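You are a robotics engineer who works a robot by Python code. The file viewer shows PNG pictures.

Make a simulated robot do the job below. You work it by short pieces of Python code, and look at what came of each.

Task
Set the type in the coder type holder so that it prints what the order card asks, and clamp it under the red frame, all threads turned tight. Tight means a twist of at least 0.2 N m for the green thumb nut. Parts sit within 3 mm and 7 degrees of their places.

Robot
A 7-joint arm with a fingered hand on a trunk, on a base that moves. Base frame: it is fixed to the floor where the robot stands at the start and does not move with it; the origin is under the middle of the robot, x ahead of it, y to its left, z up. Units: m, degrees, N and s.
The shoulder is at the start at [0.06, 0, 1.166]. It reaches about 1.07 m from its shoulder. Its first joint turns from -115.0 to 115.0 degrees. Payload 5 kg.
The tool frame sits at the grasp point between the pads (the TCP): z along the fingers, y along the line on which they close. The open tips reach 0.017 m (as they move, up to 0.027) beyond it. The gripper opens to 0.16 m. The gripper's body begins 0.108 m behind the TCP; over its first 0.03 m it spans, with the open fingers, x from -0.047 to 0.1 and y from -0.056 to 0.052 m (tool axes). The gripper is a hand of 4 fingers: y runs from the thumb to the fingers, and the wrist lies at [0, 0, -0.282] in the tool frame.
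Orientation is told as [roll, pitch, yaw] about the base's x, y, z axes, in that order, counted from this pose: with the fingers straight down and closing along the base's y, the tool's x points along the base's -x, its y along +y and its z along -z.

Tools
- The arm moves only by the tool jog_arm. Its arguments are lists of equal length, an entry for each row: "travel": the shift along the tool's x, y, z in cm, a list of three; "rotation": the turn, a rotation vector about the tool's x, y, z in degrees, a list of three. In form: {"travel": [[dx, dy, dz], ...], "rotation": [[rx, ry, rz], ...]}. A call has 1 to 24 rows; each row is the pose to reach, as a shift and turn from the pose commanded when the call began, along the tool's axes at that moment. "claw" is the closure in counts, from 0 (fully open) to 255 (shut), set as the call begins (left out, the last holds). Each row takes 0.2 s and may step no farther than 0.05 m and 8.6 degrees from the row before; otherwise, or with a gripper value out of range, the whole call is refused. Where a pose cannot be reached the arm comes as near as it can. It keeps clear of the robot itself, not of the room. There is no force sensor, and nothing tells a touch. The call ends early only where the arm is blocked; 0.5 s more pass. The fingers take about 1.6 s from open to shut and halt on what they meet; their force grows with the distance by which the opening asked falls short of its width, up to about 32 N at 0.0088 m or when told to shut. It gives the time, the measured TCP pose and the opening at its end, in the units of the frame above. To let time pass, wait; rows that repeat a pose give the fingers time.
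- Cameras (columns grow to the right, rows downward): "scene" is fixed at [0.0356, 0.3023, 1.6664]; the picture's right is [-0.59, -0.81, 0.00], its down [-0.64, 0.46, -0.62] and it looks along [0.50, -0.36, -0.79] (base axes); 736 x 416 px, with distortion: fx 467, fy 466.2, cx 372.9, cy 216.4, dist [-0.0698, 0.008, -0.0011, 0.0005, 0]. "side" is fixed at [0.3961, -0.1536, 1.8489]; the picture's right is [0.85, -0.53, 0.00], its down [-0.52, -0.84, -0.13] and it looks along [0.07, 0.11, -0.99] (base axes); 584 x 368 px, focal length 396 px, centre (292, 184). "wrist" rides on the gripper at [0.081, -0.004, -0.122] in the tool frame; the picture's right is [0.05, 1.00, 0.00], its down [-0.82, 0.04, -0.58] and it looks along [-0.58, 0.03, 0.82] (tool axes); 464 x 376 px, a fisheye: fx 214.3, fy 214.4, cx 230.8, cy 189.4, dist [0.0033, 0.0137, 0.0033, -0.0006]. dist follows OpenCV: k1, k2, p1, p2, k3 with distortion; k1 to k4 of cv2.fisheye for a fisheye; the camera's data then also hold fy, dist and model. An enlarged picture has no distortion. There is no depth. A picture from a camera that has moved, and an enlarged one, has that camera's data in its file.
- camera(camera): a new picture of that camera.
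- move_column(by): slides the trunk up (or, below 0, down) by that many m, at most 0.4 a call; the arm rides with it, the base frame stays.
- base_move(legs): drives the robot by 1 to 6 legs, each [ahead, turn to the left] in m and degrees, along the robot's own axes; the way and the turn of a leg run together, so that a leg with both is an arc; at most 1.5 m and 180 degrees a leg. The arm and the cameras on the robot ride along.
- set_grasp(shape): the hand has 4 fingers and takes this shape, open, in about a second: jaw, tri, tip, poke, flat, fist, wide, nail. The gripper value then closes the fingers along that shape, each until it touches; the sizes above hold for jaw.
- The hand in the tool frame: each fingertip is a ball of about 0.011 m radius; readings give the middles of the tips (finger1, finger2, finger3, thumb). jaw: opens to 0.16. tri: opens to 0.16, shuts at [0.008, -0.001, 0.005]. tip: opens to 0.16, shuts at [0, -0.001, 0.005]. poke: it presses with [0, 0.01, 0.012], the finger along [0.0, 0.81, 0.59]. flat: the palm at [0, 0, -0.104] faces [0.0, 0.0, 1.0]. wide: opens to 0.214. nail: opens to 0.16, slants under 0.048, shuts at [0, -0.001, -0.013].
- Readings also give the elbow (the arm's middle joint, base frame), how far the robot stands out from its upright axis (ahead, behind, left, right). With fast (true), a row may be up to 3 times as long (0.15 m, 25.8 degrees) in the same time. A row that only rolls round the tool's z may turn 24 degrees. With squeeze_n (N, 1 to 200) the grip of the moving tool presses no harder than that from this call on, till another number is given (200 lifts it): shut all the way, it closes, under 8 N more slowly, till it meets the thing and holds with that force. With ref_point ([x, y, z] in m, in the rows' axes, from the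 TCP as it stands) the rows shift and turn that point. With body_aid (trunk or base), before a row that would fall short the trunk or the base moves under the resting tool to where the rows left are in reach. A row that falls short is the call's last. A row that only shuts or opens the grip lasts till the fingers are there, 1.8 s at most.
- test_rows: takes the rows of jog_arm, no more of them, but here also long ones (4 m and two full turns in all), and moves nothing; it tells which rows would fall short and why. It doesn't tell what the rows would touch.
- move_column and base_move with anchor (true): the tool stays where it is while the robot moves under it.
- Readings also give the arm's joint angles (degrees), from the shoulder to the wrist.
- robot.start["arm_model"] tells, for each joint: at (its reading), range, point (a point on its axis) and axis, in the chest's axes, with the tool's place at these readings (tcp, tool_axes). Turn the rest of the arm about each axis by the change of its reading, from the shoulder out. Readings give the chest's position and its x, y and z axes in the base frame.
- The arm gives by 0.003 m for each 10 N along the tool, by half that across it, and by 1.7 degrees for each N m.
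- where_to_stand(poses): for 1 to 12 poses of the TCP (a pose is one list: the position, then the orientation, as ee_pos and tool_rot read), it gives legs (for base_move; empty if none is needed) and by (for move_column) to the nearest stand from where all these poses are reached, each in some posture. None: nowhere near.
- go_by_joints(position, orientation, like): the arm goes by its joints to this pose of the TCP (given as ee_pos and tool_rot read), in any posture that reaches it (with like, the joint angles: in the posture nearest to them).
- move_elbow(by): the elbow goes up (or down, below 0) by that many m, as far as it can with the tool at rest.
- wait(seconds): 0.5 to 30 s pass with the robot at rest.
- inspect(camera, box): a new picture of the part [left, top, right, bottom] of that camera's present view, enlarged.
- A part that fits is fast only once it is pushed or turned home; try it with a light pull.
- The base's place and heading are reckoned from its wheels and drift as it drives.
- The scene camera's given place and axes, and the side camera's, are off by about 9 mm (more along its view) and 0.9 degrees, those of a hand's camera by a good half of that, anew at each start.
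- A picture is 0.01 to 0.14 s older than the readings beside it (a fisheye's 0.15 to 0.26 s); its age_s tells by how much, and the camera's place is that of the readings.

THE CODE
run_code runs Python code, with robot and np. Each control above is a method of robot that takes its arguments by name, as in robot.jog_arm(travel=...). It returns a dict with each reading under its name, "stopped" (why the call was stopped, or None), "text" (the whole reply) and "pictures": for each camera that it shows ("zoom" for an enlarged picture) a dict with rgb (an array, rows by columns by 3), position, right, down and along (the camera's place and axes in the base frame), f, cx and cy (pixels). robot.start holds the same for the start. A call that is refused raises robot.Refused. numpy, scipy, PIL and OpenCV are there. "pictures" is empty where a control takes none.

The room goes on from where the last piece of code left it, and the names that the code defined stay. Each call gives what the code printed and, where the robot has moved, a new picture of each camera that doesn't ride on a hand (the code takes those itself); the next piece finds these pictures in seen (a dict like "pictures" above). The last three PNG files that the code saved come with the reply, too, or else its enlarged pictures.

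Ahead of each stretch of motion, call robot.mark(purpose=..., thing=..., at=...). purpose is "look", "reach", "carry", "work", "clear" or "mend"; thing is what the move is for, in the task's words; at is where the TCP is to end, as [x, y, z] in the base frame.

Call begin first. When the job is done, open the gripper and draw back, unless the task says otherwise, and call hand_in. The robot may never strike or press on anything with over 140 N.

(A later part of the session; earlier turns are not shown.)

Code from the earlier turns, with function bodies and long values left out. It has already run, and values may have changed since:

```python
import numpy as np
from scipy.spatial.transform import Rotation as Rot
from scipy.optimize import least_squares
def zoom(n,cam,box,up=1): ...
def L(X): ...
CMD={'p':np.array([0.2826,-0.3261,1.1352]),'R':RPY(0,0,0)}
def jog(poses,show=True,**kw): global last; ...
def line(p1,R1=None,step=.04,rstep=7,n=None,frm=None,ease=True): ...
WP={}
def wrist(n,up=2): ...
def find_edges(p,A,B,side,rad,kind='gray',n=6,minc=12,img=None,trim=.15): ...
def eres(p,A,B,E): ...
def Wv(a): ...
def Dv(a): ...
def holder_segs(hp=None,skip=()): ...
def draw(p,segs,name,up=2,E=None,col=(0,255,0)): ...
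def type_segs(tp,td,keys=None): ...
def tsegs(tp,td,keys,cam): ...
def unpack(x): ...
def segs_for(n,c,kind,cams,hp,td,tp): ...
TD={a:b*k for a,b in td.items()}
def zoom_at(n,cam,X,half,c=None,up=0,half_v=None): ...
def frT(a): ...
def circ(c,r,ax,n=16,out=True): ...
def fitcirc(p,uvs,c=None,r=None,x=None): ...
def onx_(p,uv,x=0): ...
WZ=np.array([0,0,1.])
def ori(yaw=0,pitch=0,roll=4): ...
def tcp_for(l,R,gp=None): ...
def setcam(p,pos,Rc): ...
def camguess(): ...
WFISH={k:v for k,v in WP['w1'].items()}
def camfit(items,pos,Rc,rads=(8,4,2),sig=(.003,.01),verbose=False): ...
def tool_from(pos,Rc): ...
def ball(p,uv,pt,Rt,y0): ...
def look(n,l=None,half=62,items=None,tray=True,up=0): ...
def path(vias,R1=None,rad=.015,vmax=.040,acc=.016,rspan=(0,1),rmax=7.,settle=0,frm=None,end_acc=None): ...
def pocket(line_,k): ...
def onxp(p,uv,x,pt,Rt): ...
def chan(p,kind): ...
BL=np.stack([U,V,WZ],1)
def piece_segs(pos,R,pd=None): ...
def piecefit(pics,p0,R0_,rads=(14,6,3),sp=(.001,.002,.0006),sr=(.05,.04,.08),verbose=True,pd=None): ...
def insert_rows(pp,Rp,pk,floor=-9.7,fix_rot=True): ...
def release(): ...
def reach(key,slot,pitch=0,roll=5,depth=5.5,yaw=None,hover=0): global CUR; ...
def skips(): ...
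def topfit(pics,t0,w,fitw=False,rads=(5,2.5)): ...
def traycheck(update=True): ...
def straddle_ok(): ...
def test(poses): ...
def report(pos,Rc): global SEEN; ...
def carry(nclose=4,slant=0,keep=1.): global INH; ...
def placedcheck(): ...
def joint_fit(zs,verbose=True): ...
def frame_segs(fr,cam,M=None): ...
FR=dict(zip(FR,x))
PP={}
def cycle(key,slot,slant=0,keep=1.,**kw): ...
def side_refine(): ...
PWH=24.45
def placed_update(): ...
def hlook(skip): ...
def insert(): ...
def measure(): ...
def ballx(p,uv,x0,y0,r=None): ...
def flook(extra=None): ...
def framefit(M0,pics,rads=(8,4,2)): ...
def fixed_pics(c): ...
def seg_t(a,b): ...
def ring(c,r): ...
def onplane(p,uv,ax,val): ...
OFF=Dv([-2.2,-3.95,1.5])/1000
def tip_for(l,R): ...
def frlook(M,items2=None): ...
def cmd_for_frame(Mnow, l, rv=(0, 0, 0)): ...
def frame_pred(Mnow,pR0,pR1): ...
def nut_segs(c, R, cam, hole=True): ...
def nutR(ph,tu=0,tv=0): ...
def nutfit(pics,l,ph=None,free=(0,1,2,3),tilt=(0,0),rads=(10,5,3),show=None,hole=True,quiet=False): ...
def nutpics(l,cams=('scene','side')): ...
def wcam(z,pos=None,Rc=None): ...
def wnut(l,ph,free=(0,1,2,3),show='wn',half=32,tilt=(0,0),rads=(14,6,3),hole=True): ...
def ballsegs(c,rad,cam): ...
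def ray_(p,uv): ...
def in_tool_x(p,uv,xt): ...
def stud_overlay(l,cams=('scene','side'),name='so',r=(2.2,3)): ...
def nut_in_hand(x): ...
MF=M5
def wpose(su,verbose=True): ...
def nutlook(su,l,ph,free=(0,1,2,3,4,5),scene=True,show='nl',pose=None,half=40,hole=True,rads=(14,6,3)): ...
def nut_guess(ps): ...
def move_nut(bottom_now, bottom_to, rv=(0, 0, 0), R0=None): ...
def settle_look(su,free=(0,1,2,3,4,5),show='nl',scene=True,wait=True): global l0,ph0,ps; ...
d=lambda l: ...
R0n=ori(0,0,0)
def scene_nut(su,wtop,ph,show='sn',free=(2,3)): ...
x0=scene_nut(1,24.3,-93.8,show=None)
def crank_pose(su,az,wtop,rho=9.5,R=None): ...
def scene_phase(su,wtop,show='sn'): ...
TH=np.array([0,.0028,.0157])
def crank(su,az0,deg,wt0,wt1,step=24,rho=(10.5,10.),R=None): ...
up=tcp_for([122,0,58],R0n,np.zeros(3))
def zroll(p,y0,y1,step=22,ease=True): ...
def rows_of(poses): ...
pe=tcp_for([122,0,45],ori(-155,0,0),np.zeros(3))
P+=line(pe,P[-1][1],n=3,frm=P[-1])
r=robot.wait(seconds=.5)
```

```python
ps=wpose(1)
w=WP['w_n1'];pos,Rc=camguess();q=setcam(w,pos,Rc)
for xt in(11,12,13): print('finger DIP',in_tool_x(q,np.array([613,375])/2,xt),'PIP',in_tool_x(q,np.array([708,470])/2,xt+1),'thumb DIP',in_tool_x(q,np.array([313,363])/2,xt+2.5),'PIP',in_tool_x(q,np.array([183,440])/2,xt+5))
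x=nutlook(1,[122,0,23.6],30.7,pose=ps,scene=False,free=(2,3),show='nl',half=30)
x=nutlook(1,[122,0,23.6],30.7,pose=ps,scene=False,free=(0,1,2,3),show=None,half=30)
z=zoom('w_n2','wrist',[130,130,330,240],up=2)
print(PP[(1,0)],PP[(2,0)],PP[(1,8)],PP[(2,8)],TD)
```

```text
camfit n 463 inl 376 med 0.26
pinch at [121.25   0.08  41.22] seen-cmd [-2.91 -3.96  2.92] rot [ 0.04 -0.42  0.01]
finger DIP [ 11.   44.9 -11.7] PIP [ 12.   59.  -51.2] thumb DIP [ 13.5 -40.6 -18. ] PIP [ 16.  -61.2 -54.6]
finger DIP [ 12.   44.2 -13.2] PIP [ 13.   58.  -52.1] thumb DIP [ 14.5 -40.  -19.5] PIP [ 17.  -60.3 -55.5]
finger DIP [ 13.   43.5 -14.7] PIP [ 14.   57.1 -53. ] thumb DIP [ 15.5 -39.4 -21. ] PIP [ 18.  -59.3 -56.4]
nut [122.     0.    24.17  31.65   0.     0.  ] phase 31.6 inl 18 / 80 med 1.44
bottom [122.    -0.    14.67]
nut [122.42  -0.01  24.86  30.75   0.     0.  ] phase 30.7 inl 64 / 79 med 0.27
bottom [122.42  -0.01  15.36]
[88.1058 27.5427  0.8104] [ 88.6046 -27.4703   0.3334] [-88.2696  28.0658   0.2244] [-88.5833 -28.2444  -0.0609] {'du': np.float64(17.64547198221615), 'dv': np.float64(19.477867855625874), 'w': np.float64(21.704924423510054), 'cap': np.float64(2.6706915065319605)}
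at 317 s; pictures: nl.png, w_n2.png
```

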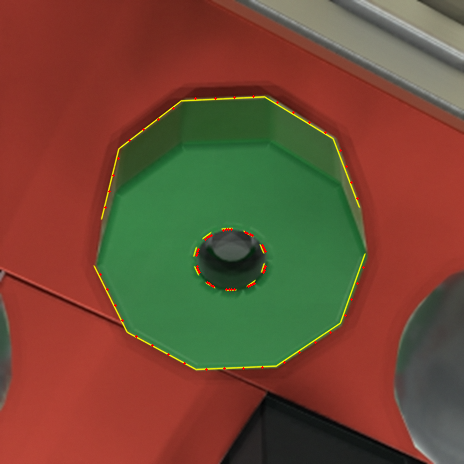

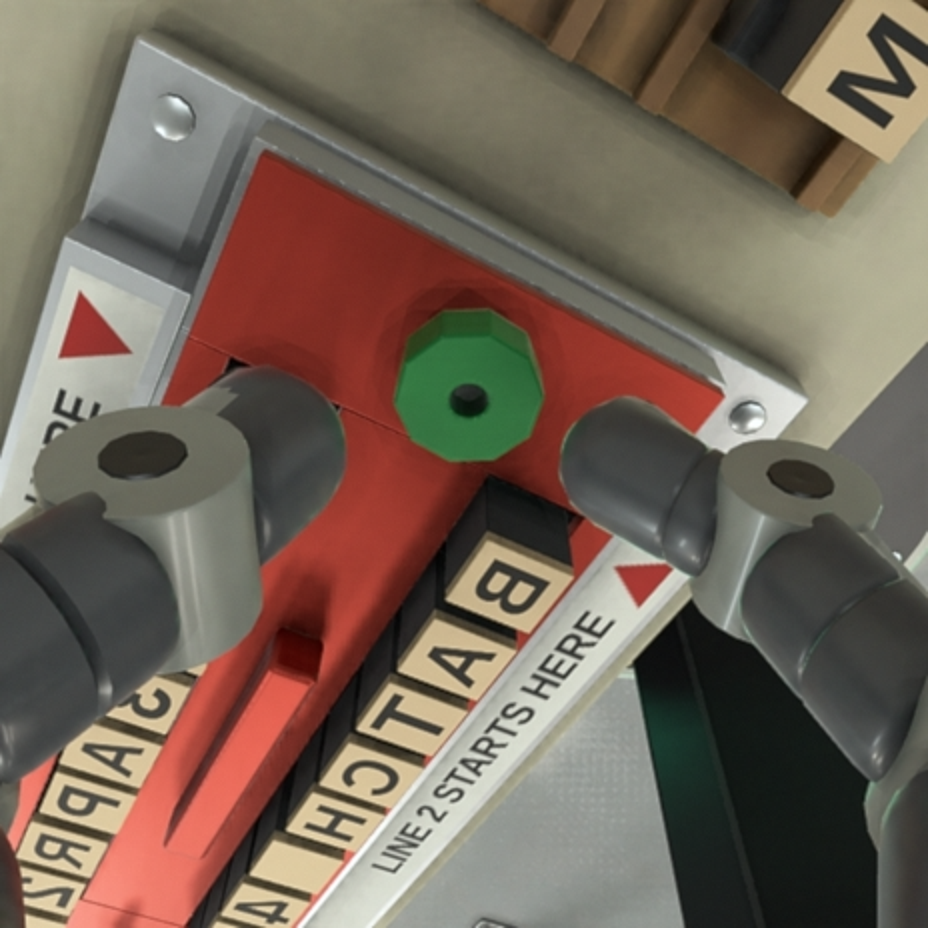

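```python
def heads(su):
    ks=[(1,0),(2,0),(1,1),(2,1)] if su>0 else [(1,8),(2,8),(1,7),(2,7)]
    return [(np.array([PP[k][0]-8.85,PP[k][1]-9.8,0]),np.array([PP[k][0]+8.85,PP[k][1]+9.8,24.5])) for k in ks]
def hand_spheres(op):
    s=(op-34.8)/2;out=[]
    for ball_,dip,r_,rd,hw,sg in(((28.1,6.3),(44.2,-13.2),11,12,12,1),((-30.8,4.1),(-40,-19.5),13,13.5,14.5,-1)):
        b=np.array([0,ball_[0]+sg*s,ball_[1]]);d_=np.array([0,dip[0]+sg*s*.8,dip[1]])
        out+=[(*(b+(d_-b)*t),r_) for t in np.linspace(0,1,7)]
        out+=[(xx,d_[1]+rd*np.cos(a),d_[2]+rd*np.sin(a),0) for xx in(-hw,0,hw) for a in np.linspace(0,np.pi,7)]
        ax=(b-d_)/np.linalg.norm(b-d_);bk=np.array([0,sg*abs(ax[2]),abs(ax[1])])
        out+=[(*(b+ax*r_*a+bk*r_*bb+np.array([xx,0,0])),.5) for xx in(-7,0,7) for a,bb in((.9,.75),(.3,1.05))]
    return np.array(out)
def clear(su,yaw,wtcp,op,yc=-.5):
    S=hand_spheres(op);Rl=BL.T@ori(yaw,0,0);X=(S[:,:3]-[0,yc,0])@Rl.T+[su*122,0,wtcp]
    return min((np.linalg.norm(X-np.clip(X,a,b),axis=1)-S[:,3]).min() for a,b in heads(su))
for wt in(30,28,26,24):
  for op in(22,32):
    print(wt,op,[(y,round(float(clear(1,y,wt,op)),1)) for y in(-145,-150,-155,-160,-205,-210,-215,-220,-225)])
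```

```text
30 22 [(-145, -1.6), (-150, 0.2), (-155, 2.0), (-160, 3.9), (-205, 2.9), (-210, 1.0), (-215, -0.8), (-220, -2.3), (-225, -3.8)]
30 32 [(-145, -4.4), (-150, -2.3), (-155, -0.1), (-160, 2.2), (-205, 1.1), (-210, -1.1), (-215, -3.2), (-220, -5.2), (-225, -6.8)]
28 22 [(-145, -2.1), (-150, -0.3), (-155, 1.6), (-160, 3.6), (-205, 2.2), (-210, 0.2), (-215, -1.7), (-220, -3.5), (-225, -5.0)]
28 32 [(-145, -4.7), (-150, -2.6), (-155, -0.4), (-160, 2.0), (-205, 0.4), (-210, -2.0), (-215, -4.1), (-220, -5.9), (-225, -7.6)]
26 22 [(-145, -2.6), (-150, -0.7), (-155, 1.3), (-160, 3.3), (-205, 1.5), (-210, -0.6), (-215, -2.6), (-220, -4.2), (-225, -6.0)]
26 32 [(-145, -5.3), (-150, -3.1), (-155, -0.8), (-160, 1.7), (-205, -0.2), (-210, -2.6), (-215, -4.9), (-220, -7.1), (-225, -8.8)]
24 22 [(-145, -3.1), (-150, -1.2), (-155, 0.9), (-160, 3.0), (-205, 0.7), (-210, -1.4), (-215, -3.6), (-220, -5.5), (-225, -7.0)]
24 32 [(-145, -5.6), (-150, -3.4), (-155, -1.0), (-160, 1.5), (-205, -1.0), (-210, -3.5), (-215, -5.8), (-220, -7.5), (-225, -9.5)]
at 317 s; pictures: none, as the robot has not moved
```

```python
def clear(su,yaw,wtcp,op,ex=0,yc=-.5):
    S=hand_spheres(op);Rl=BL.T@ori(yaw,0,0);X=(S[:,:3]-[-ex,yc,0])@Rl.T+[su*122,0,wtcp]
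    return min((np.linalg.norm(X-np.clip(X,a,b),axis=1)-S[:,3]).min() for a,b in heads(su))
for ex in(7.3,10,13):
  for op in(21,30):
    print(ex,op,[(y,round(float(clear(1,y,25.5,op,ex)),1)) for y in(-126,-135,-140,-144,-150,-210,-216,-220,-225,-234)])
def grip_pose(su,yaw,wt,ex,off=(0,0,0)):
    R=ori(yaw,0,0);return tcp_for(np.array([su*122,0,wt])+off,R,np.array([-ex,-.5,0])/1000),R
P=[grip_pose(1,y,26,7.3) for y in np.linspace(-144,-216,10)];print(test([(CMD['p'],CMD['R'])]+P))
```

```text
7.3 21 [(-126, -4.1), (-135, -0.9), (-140, 1.2), (-144, 2.9), (-150, 5.5), (-210, 2.4), (-216, 2.2), (-220, 0.5), (-225, -1.7), (-234, -4.9)]
7.3 30 [(-126, -7.5), (-135, -3.6), (-140, -1.4), (-144, 0.5), (-150, 3.5), (-210, 2.2), (-216, 0.1), (-220, -1.9), (-225, -4.1), (-234, -7.6)]
10 21 [(-126, -2.7), (-135, 0.9), (-140, 3.1), (-144, 5.0), (-150, 7.8), (-210, 3.9), (-216, 2.2), (-220, 2.2), (-225, 0.0), (-234, -3.7)]
10 30 [(-126, -5.9), (-135, -1.8), (-140, 0.6), (-144, 2.6), (-150, 5.8), (-210, 2.6), (-216, 2.1), (-220, -0.0), (-225, -2.5), (-234, -6.1)]
13 21 [(-126, -1.1), (-135, 2.9), (-140, 5.3), (-144, 7.3), (-150, 9.4), (-210, 5.3), (-216, 3.2), (-220, 2.2), (-225, 1.7), (-234, -2.2)]
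13 30 [(-126, -4.2), (-135, 0.1), (-140, 2.7), (-144, 4.9), (-150, 8.3), (-210, 4.6), (-216, 2.2), (-220, 2.1), (-225, -0.6), (-234, -4.8)]
every row is in reach
at 317 s; pictures: scene, side
```

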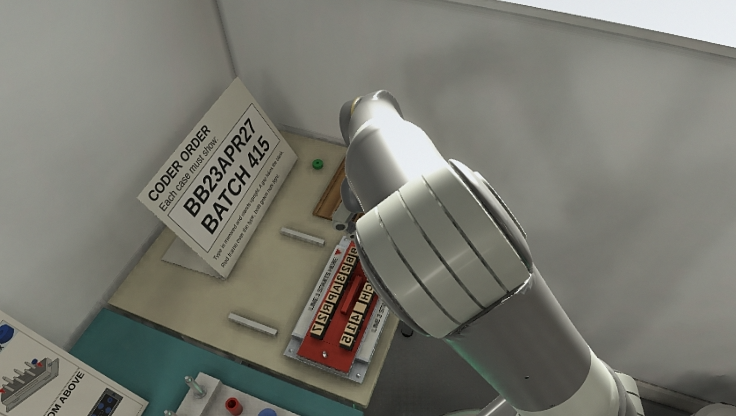

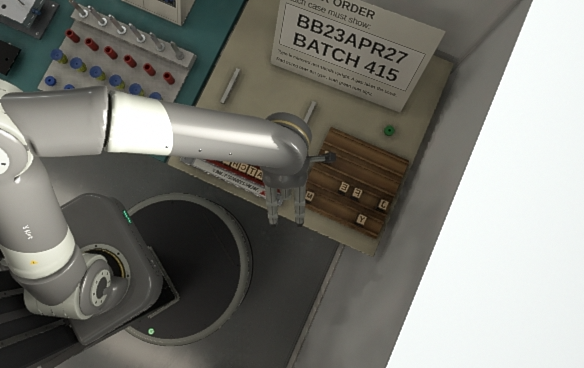

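```python
EX=10;WG=26.3;OC=np.array([.6,0,-1.])   # hand error seen here, taken out
def gp_(yaw,wt=None,ex=None,su=1): return grip_pose(su,yaw,WG if wt is None else wt,EX if ex is None else ex,OC)
p1,R1=gp_(-143,38);p2,_=gp_(-143)
r=jog(path([p1,p2],R1,rad=.005,vmax=.008,acc=.005,rspan=(0,.5),end_acc=.002),claw=212);print(r['fingertips'])
r=robot.wait(seconds=.5)
ps=wpose(1)
xa=nutlook(1,[122,0,24.2],30.7,pose=ps,scene=False,free=(0,1,3),show='nl',half=36)
z=zoom('w_n2','wrist',[130,130,330,260],up=2)
```

```text
t 319.2 stop None L [133.3   9.8  25.8] err [0.2 0.2 2. ] rot [ 0.1 -0.1  0.2] w 0.0278 j [-46.0, 32.9, -59.8, 112.5, 17.4, 64.5, 60.5]
[[0.0296, 0.1247, -0.015], [0.0005, 0.0237, 0.006], [-0.0301, 0.1233, -0.0129], [0.0005, -0.0263, 0.004]]
camfit n 265 inl 192 med 0.3
pinch at [128.65   6.15  19.  ] seen-cmd [-4.37 -3.5   0.4 ] rot [-2.49 -0.17  0.32]
nut [122.28   1.71  24.2   25.87   0.     0.  ] phase 25.9 inl 32 / 74 med 0.93
bottom [122.28   1.71  14.7 ]
at 320 s; pictures: scene, side, nl.png, w_n2.png
```

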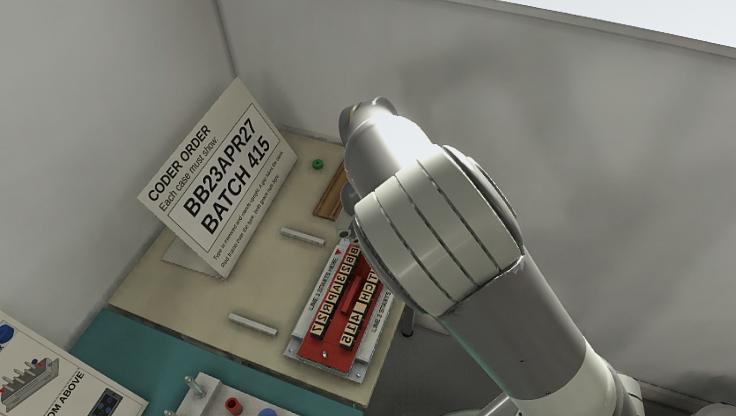

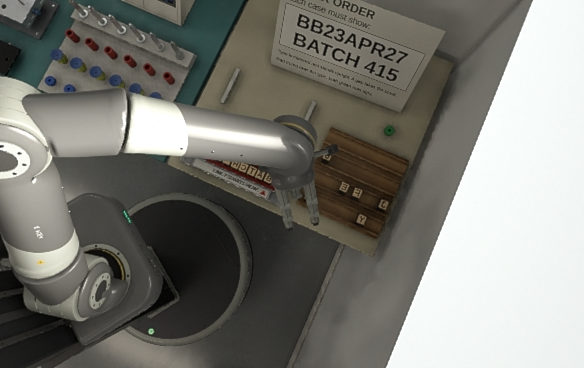

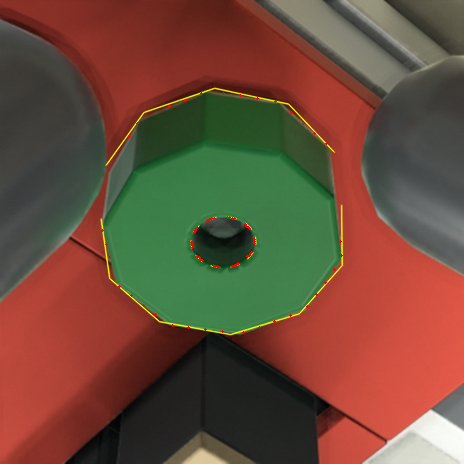

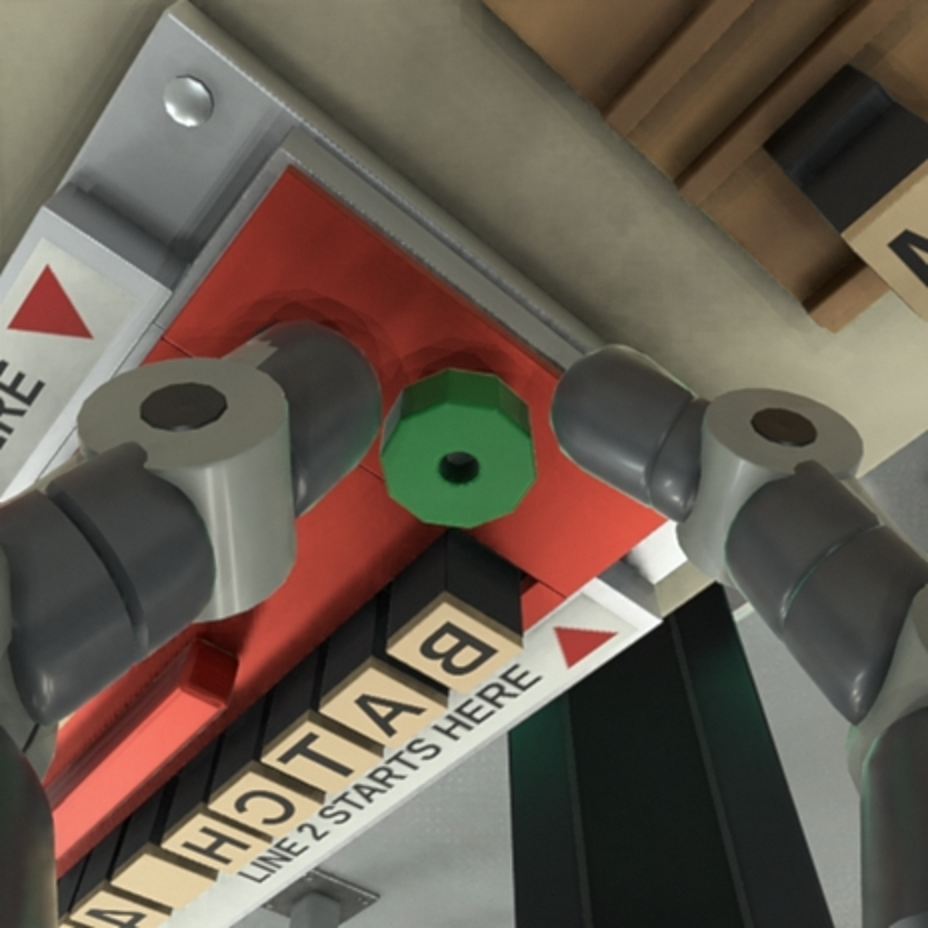

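```python
def wpose(su,verbose=True,dr=None):
    pos,Rc=camguess();pos=pos-d(OC);wg=setcam(WFISH,pos,Rc)
    zs=[zoom_at('c1','wrist',Wv([su*118,0,10]),75,wg),zoom_at('c2','wrist',Wv([su*90,0,20]),110,wg)]
    keys=[k for k in PP if (k[1]<=3 if su>0 else k[1]>=5)]
    def fs(c):
        A,B,S=frame_segs(FR,c,MF);return A[:30],B[:30],S[:30]   # outer rim only
    items=[(q,lambda c:tsegs(PP,dict(TD,w=PWH),keys,c),'beige') for q in zs]+[(q,fs,'red') for q in zs+zs[:1]]
    pos,Rc=camfit(items,pos,Rc,rads=(6,3,2),sig=(.002,.003),verbose=verbose)
    if verbose: report(pos,Rc)
    if dr:
        q=setcam(zs[0],pos,Rc);draw(q,[tsegs(PP,dict(TD,w=PWH),keys,pos)[:2],fs(pos)[:2]],dr,up=2)
    return pos,Rc
ps=wpose(1,dr='cf')
xa=nutlook(1,[122,0,24.2],30.7,pose=ps,scene=False,free=(0,1,3),show='nl',half=36)
xa=nutlook(1,[122,0,24.2],30.7,pose=ps,scene=False,free=(2,3),show=None,half=36)
```

```text
camfit n 201 inl 133 med 0.4
pinch at [128.72   6.03  20.8 ] seen-cmd [-4.31 -3.62  2.2 ] rot [-1.38 -2.12  0.45]
nut [121.44   0.72  24.2   30.39   0.     0.  ] phase 30.4 inl 43 / 80 med 0.62
bottom [121.44   0.72  14.7 ]
nut [122.     0.    24.18  29.66   0.     0.  ] phase 29.7 inl 9 / 19 med 0.77
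bottom [122.    -0.    14.68]
at 320 s; pictures: cf.png, nl.png
```

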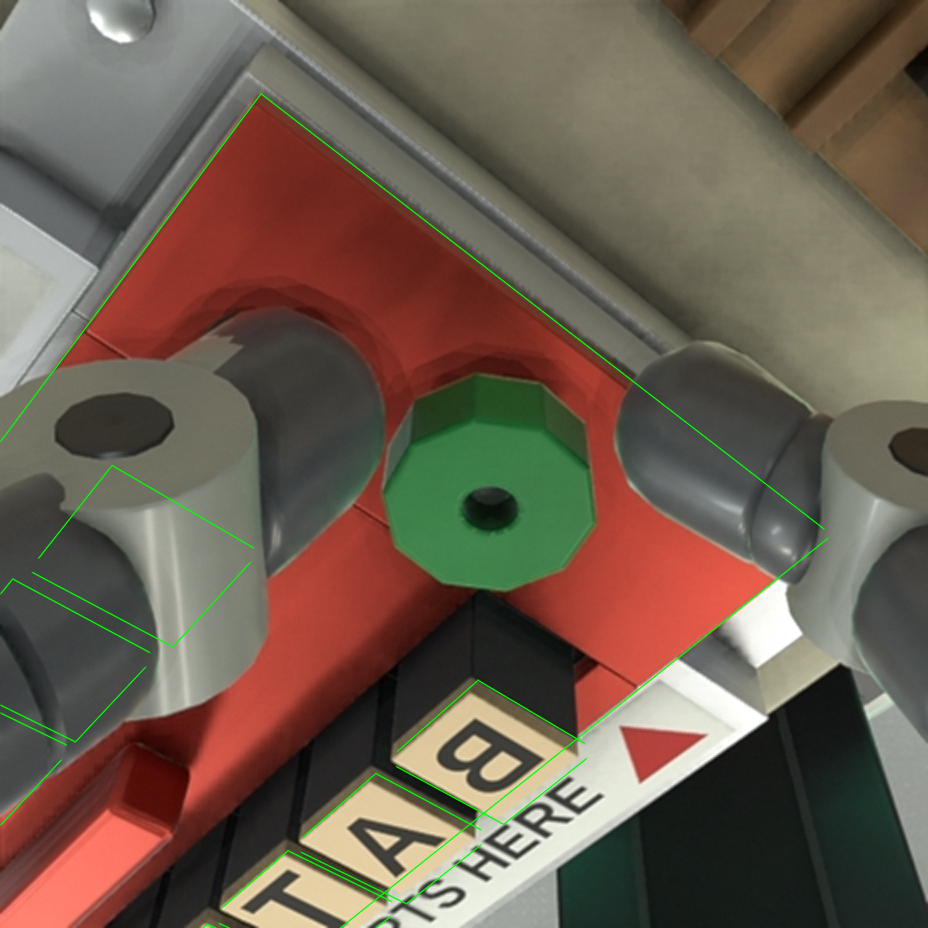

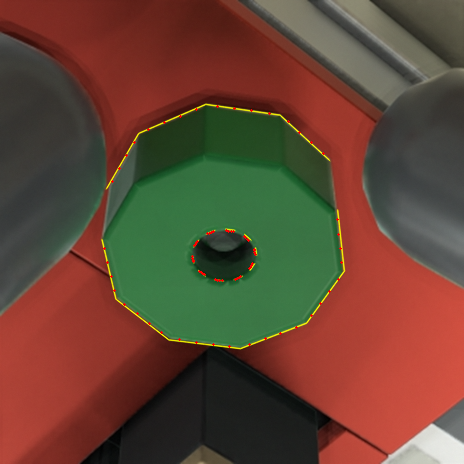

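```python
def camfit2(items,pos,Rc,rads=(8,4,2),sig=(.003,.0004),rv0=np.zeros(3),verbose=False):
    x=np.r_[np.zeros(3),rv0]
    def cam(x): return pos+x[:3],Rot.from_rotvec(x[3:]).as_matrix()@Rc
    for rad in rads:
        D=[]
        for z,fn,ch in items:
            p=setcam(z,*cam(x));A,B,S=fn(p['position']);D.append((z,A,B,find_edges(p,A,B,S,rad,ch,n=5,img=z,minc=14)))
        def f(x):
            c=cam(x);e=np.concatenate([eres(setcam(z,*c),A,B,E)/(.15*rad) for z,A,B,E in D])
            return np.concatenate([x[:3]/sig[0],(x[3:]-rv0)/(np.array([1,1,5])*sig[1]),np.sign(e)*np.sqrt(np.log1p(e*e))])
        s=least_squares(f,x,x_scale=.001);x=s.x
    e=np.concatenate([eres(setcam(z,*cam(x)),A,B,E) for z,A,B,E in D])
    if verbose: print('camfit n',len(e),'inl',(abs(e)<.6).sum(),'med',np.median(abs(e)).round(2))
    return cam(x)
def wpose(su,verbose=True,dr=None):
    pos,Rc=camguess();pos=pos-d(OC);wg=setcam(WFISH,pos,Rc)
    zs=[zoom_at('c1','wrist',Wv([su*118,0,10]),75,wg),zoom_at('c2','wrist',Wv([su*90,0,20]),110,wg)]
    keys=[k for k in PP if (k[1]<=3 if su>0 else k[1]>=5)]
    def fs(c):
        A,B,S=frame_segs(FR,c,MF);return A[:30],B[:30],S[:30]   # outer rim only
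    ts=lambda c:type_segs(PP,dict(TD,w=PWH),keys)
    items=[(q,ts,'gray') for q in zs]+[(q,fs,'red') for q in zs+zs[:1]]
    pos,Rc=camfit2(items,pos,Rc,rads=(8,4,2),rv0=BL@np.radians([.1,-.3,0]),verbose=verbose)
    if verbose: report(pos,Rc)
    if dr:
        q=setcam(zs[0],pos,Rc);draw(q,[ts(pos)[:2],fs(pos)[:2]],dr,up=2)
    return pos,Rc
ps=wpose(1,dr='cf')
xa=nutlook(1,[122,0,24.2],30.7,pose=ps,scene=False,free=(0,1,3),show='nl',half=36)
xa=nutlook(1,[122,0,24.2],30.7,pose=ps,scene=False,free=(2,3),show=None,half=36)
```

```text
camfit n 208 inl 168 med 0.2
pinch at [129.52   5.62  21.43] seen-cmd [-3.5  -4.02  2.83] rot [ 0.09 -0.31  0.18]
nut [121.8    0.    24.2   30.98   0.     0.  ] phase 31.0 inl 55 / 80 med 0.4
bottom [121.8   0.   14.7]
nut [122.     0.    24.4   31.35   0.     0.  ] phase 31.4 inl 40 / 80 med 0.7
bottom [122.   -0.   14.9]
at 320 s; pictures: cf.png, nl.png
```

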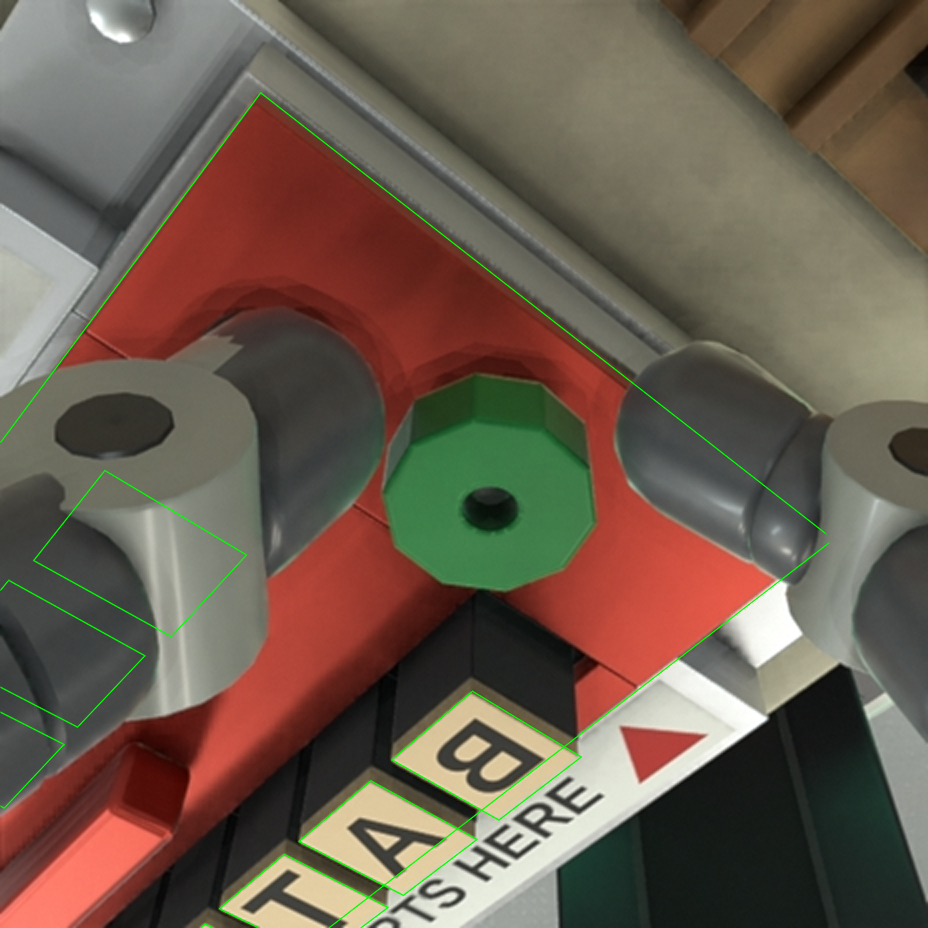

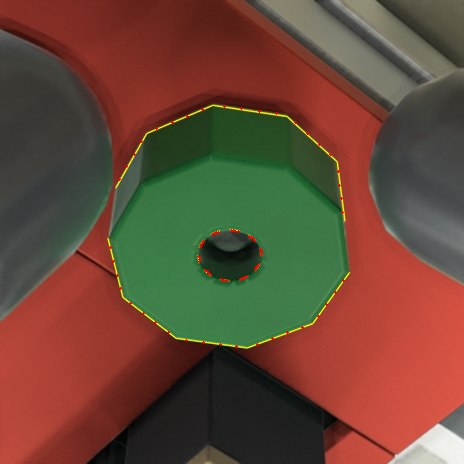

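```python
OC=np.array([1.,0,-1.2])
def arc(y0,y1,n,wt=None,ex=None,su=1): return [gp_(y0+(y1-y0)*(i+1)/n,wt,ex,su) for i in range(n)]
robot.mark(purpose='work',thing='green thumb nut',at=list(gp_(-215)[0].round(4)))
r=jog([gp_(-143)]*2+arc(-143,-215,9),claw=255,squeeze_n=12);print(r['fingertips'],r['elbow'])
r=robot.wait(seconds=.5);print(r['fingertips'])
ps=wpose(1,dr='cf')
xa=nutlook(1,[122,0,24.],None,pose=ps,scene=False,free=(2,3),show='nl',half=36)
```

```text
t 323.2 stop None L [132.5  -4.2  24.8] err [-0.6 -2.   1.2] rot [ 0.   0.1 -0.1] w 0.0153 j [-55.4, 47.5, -78.1, 114.4, 30.7, 77.1, 113.9]
[[0.03, 0.095, 0.0047], [0.0002, 0.0159, 0.0058], [-0.0304, 0.1011, 0.0021], [0.0001, -0.0196, 0.0032]] [0.1862, 0.2185, 1.3291]
[[0.03, 0.095, 0.0047], [0.0002, 0.0159, 0.0058], [-0.0303, 0.0985, 0.0026], [0.0001, -0.0196, 0.0032]]
camfit n 220 inl 174 med 0.27
pinch at [130.14  -6.28  21.07] seen-cmd [-3.03 -4.17  2.67] rot [ 0.08 -0.28 -0.22]
nut [122.     0.    24.31  28.23   0.     0.  ] phase 28.2 inl 16 / 36 med 1.07
bottom [122.    -0.    14.81]
at 324 s; pictures: scene, side, cf.png, nl.png
```

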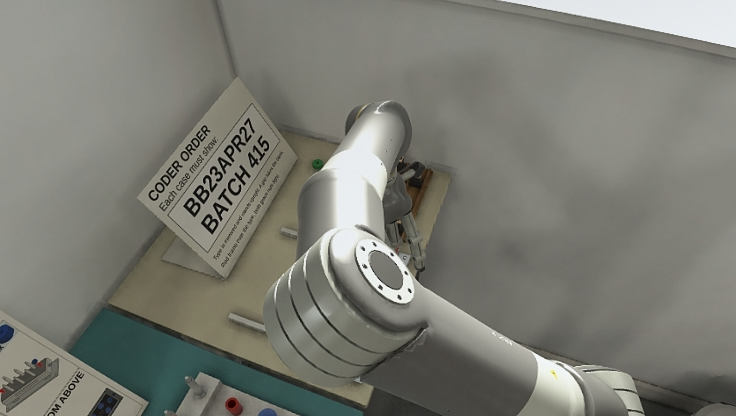

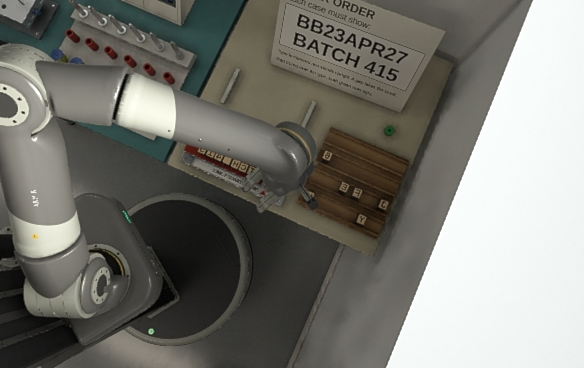

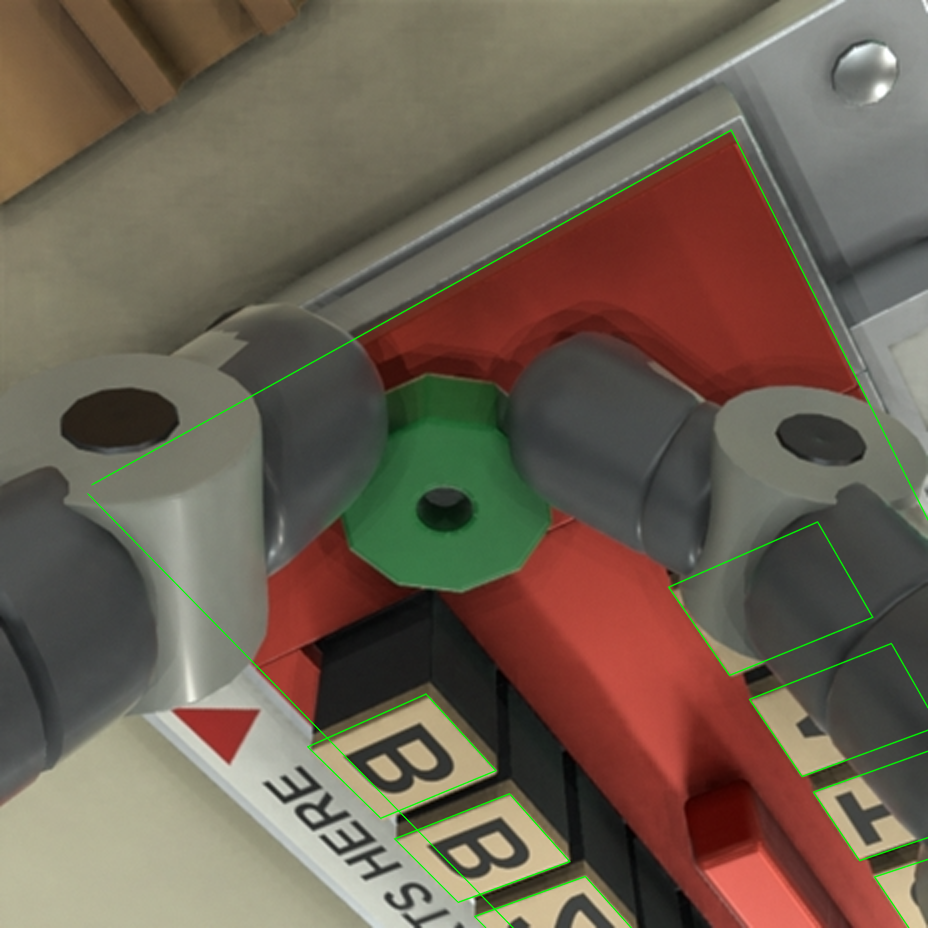

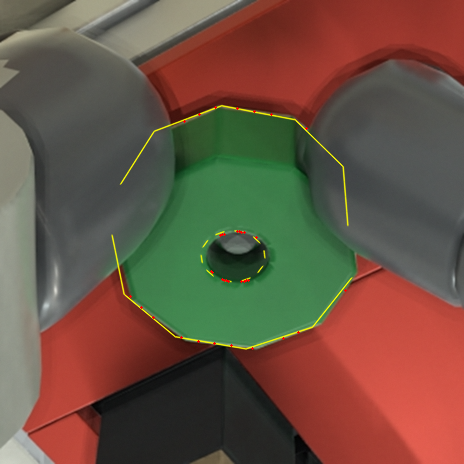

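```python
r=jog([gp_(-215)]+arc(-215,-183,4),claw=212);print(r['fingertips'])
RD=ori(-183,0,0);GF=np.array([0,.041,0])
def fpose(su,az,rho,wt=None,R=None,g=None):
    R=RD if R is None else R;a=np.radians(az)
    return tcp_for(np.array([su*122+rho*np.cos(a),rho*np.sin(a),WG if wt is None else wt])+OC,R,GF if g is None else g),R
print(L(CMD['p']+OFF+RD@GF)-OC)
P=[(CMD['p'].copy(),RD)]+[fpose(1,a,ro) for a,ro in((-65,39),(-42,34),(-15,31),(12,29.5),(30,28),(35,27))]
r=jog(P,claw=159);print(r['fingertips'])
w=wrist('w_n1')
```

```text
t 326.0 stop None L [135.2   2.9  25.6] err [0.1 0.  2. ] rot [ 0.1  0.  -0.1] w 0.0263 j [-51.8, 40.4, -70.5, 113.3, 25.2, 70.6, 90.2]
[[0.0302, 0.1217, -0.0124], [-0.0001, 0.0237, 0.0061], [-0.0297, 0.1244, -0.0152], [-0.0004, -0.0259, 0.0041]]
[129.8144 -41.9665  26.3   ]
t 328.1 stop None L [150.2  59.9  25.4] err [ 0.7 -0.5  1.8] rot [ 0.2  0.  -0.1] w 0.06 j [-47.0, 45.6, -66.3, 102.6, 25.0, 75.9, 92.6]
[[0.0302, 0.1217, -0.0124], [0.0002, 0.041, 0.0069], [-0.0297, 0.1244, -0.0152], [0.0, -0.0432, 0.0032]]
at 328 s; pictures: scene, side, w_n1.png
```

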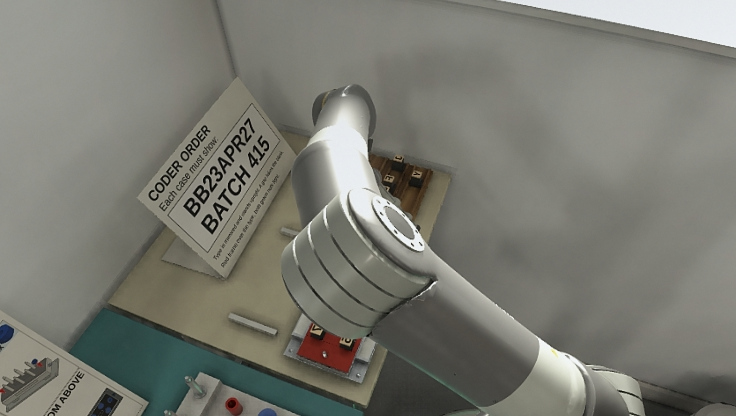

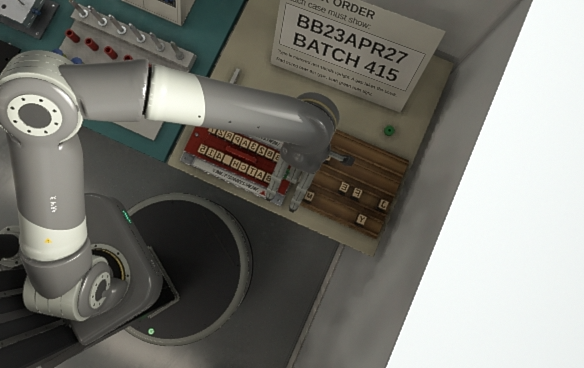

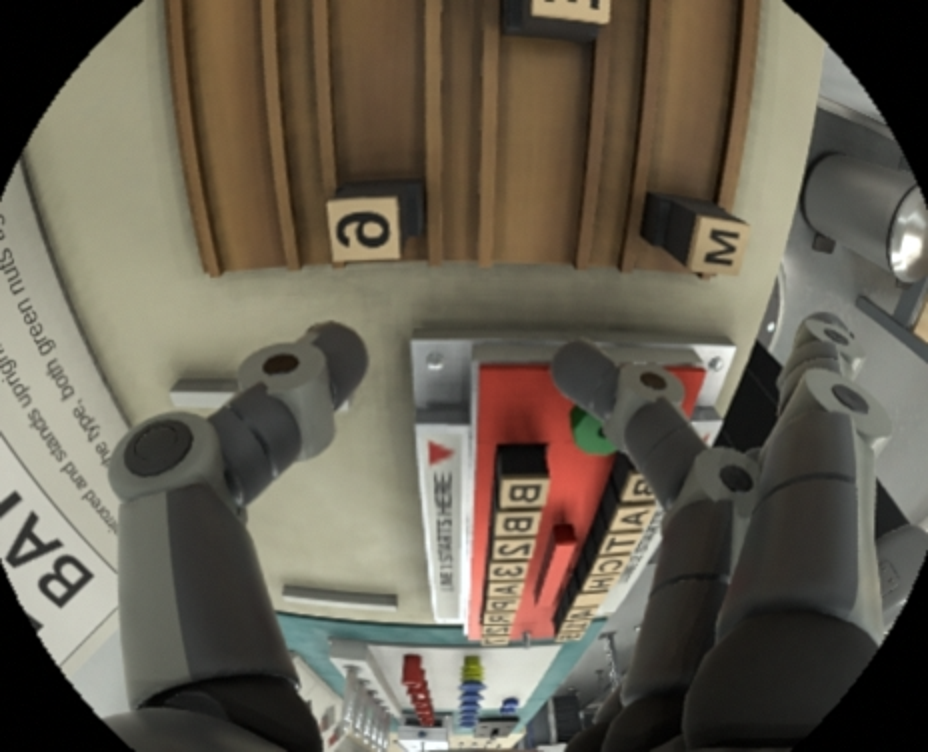

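```python
def rho_c(az,base=22.3): return base+1.3*max(0,np.sin(np.radians(az)))/.7
def look_n(wt,show='nl',dr=None,su=1,free=(2,3)):
    global ps
    r=robot.wait(seconds=.5);print(r['fingertips'])
    ps=wpose(su,dr=dr)
    return nutlook(su,[su*122,0,wt],None,pose=ps,scene=False,free=free,show=show,half=36)
r=jog([fpose(1,a,rho_c(a)) for a in np.arange(30,-76,-15)])
xa=look_n(23.9,show='nl0')
r=jog([fpose(1,a,rho_c(a)) for a in(-81,-87)])
xb=look_n(23.9,dr='cf')
```

```text
t 330.0 stop None L [133.3  22.2  24.8] err [ 0.1 -1.2  1.2] rot [0.1 0.  0. ] w 0.0601 j [-51.2, 41.8, -69.1, 110.6, 25.4, 71.8, 91.7]
[[0.0302, 0.1217, -0.0124], [0.0, 0.0415, 0.0058], [-0.0297, 0.1244, -0.0152], [0.0, -0.0432, 0.0032]]
camfit n 511 inl 350 med 0.32
pinch at [129.93  18.89  20.8 ] seen-cmd [-3.2  -4.56  2.4 ] rot [ 0.02 -0.23 -0.07]
nut [122.     0.    24.64   2.18   0.     0.  ] phase 2.2 inl 27 / 70 med 1.12
bottom [122.    -0.    15.14]
t 331.1 stop None L [128.5  22.4  24.7] err [-0.  -0.3  1.1] rot [ 0.   0.  -0.1] w 0.0608 j [-52.1, 41.5, -69.5, 111.1, 25.2, 71.7, 92.1]
[[0.0302, 0.1217, -0.0124], [0.0003, 0.0412, 0.0077], [-0.0297, 0.1244, -0.0152], [0.0, -0.0432, 0.0032]]
camfit n 501 inl 347 med 0.32
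pinch at [125.48  18.07  21.48] seen-cmd [-3.04 -4.65  3.08] rot [ 0.02 -0.22 -0.07]
nut [122.     0.    24.45  -2.85   0.     0.  ] phase 33.1 inl 26 / 76 med 0.97
bottom [122.    -0.    14.95]
at 332 s; pictures: scene, side, nl0.png, cf.png, nl.png
```

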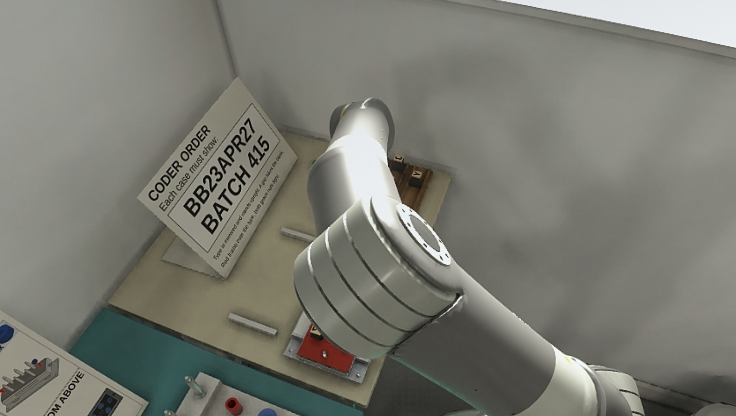

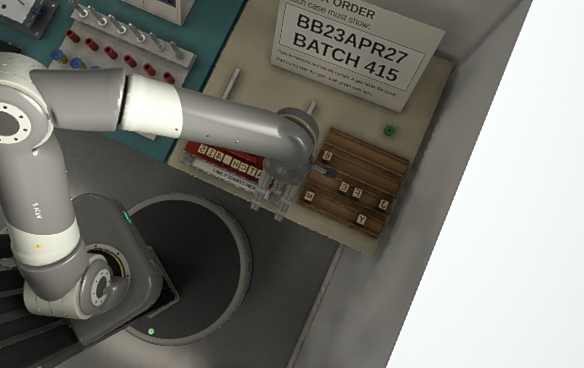

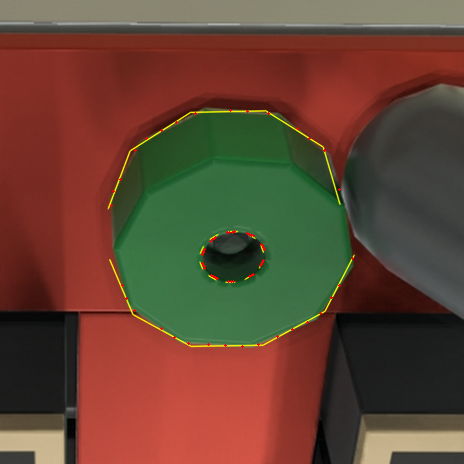

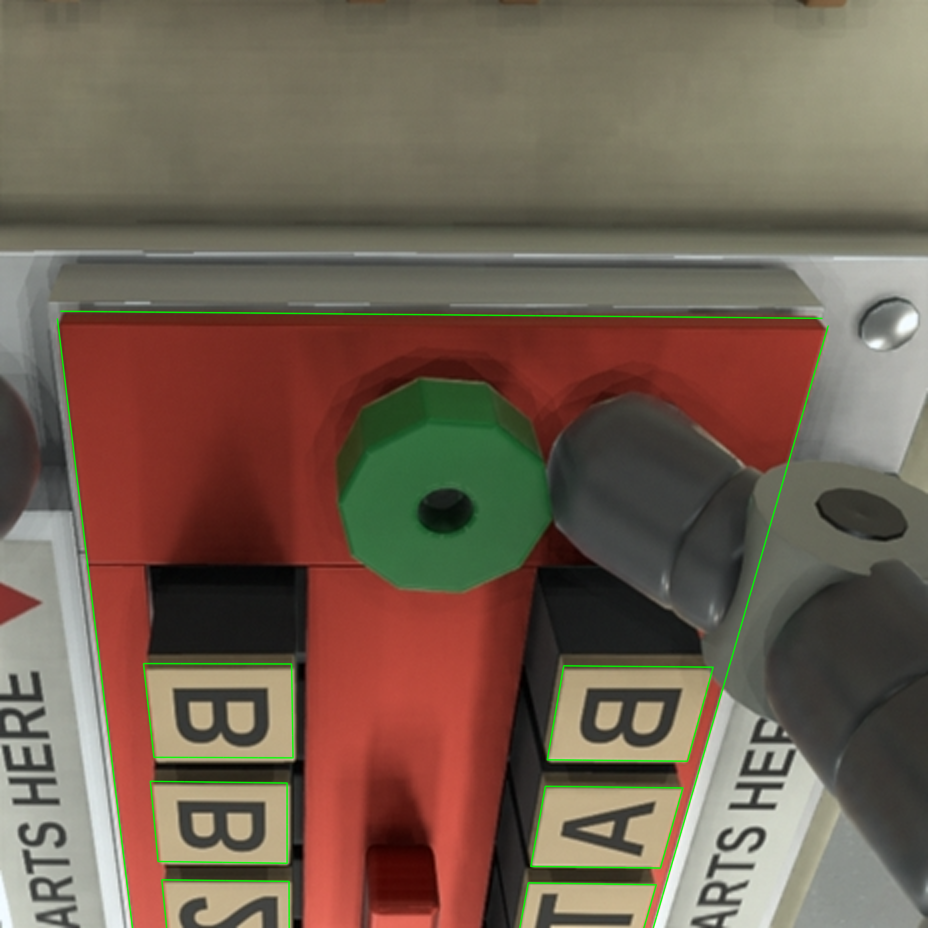

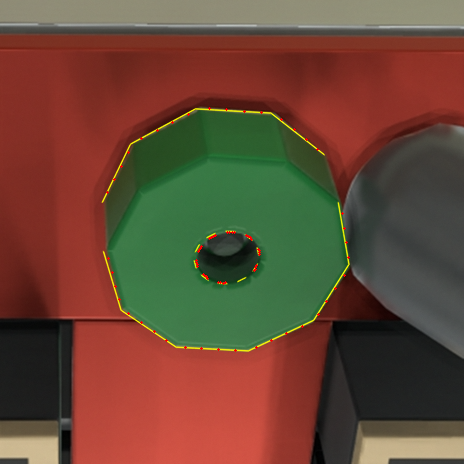

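```python
def nut_state(su,wt,show='nl',half=26,ph=None,pose=None):
    pos,Rc=pose or ps;l=np.array([su*122,0,wt],float)
    z=zoom_at('wnz','wrist',Wv(l-[0,0,3]),half,c=setcam(WFISH,pos,Rc));p=setcam(z,pos,Rc)
    x=nutfit([(p,z)],l,ph,free=(0,1,3),rads=(14,7,4),quiet=True)
    x=nutfit([(p,z)],x[:3],x[3],free=(0,1,2,3),rads=(5,3),quiet=True)
    los=L(Wv(x[:3]))-L(pos);hd=los[:2]/np.linalg.norm(los[:2]);a0=np.arctan2(hd[1],hd[0])
    rest=None
    def ssg(c):
        a=a0+np.radians(np.linspace(-50,50,7));D=np.stack([np.cos(a),np.sin(a),0*a],1);T=np.cross([0,0,1],D);P=c+D*2.05
        return Wv(P-T*.15),Wv(P+T*.15),Dv(-D)
    c=np.array([su*122,0,20.]);E=[]
    for rad in(6,3):
        E=find_edges(p,*ssg(c),rad,'gray',n=2,img=z,minc=4)
        if len(E)<4: break
        s=least_squares(lambda t:eres(p,*ssg(c+np.r_[hd*t[0],0])[:2],E),[0.],loss='cauchy');c=c+np.r_[hd*s.x[0],0]
    # slide the nut along the line of sight till it is coaxial with the stud
    t=((c-x[:3])[:2]@hd)/np.linalg.norm(los[:2]);w_st=x[2]+t*los[2]
    t=((np.array([su*122,0,0])-x[:3])[:2]@hd)/np.linalg.norm(los[:2]);w_lm=x[2]+t*los[2]
    if show: draw(p,[nut_segs(Wv(x[:3]),nutR(x[3]),pos)[:2],ssg(c)[:2]],show,up=2,E=E,col=(255,255,0))
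    print('nut top by stud %.2f (%d), by landmarks %.2f, phase %.1f, fit'%(w_st,len(E),w_lm,x[3]%36),x[:3].round(2));return w_st,w_lm,x[3]%36
def look_n(wt,show='nl',su=1,dr=None,half=26):
    global ps
    r=robot.wait(seconds=.5);print(r['fingertips'])
    ps=wpose(su,dr=dr);return nut_state(su,wt,show,half)
nut_state(1,24.2,'nl0')
r=jog([fpose(1,a,20.6) for a in(-87,-93,-99)])
s=look_n(24.2)
```

```text
nut top by stud 24.49 (3), by landmarks 24.49, phase 31.7, fit [121.97  -0.19  24.4 ]
t 332.7 stop None L [124.   25.3  25.8] err [-0.2  0.8  2.2] rot [ 0.  -0.1  0.1] w 0.0616 j [-52.8, 41.5, -69.6, 111.2, 25.3, 71.7, 92.6]
[[0.0302, 0.1217, -0.0124], [0.0007, 0.0409, 0.0058], [-0.0297, 0.1244, -0.0152], [0.0, -0.0432, 0.0032]]
camfit n 488 inl 331 med 0.32
pinch at [120.87  20.47  20.96] seen-cmd [-3.26 -4.18  2.56] rot [ 0.03 -0.22 -0.07]
nut top by stud 23.41 (8), by landmarks 24.48, phase 31.7, fit [121.97  -0.17  24.37]
at 333 s; pictures: scene, side, nl0.png, nl.png
```

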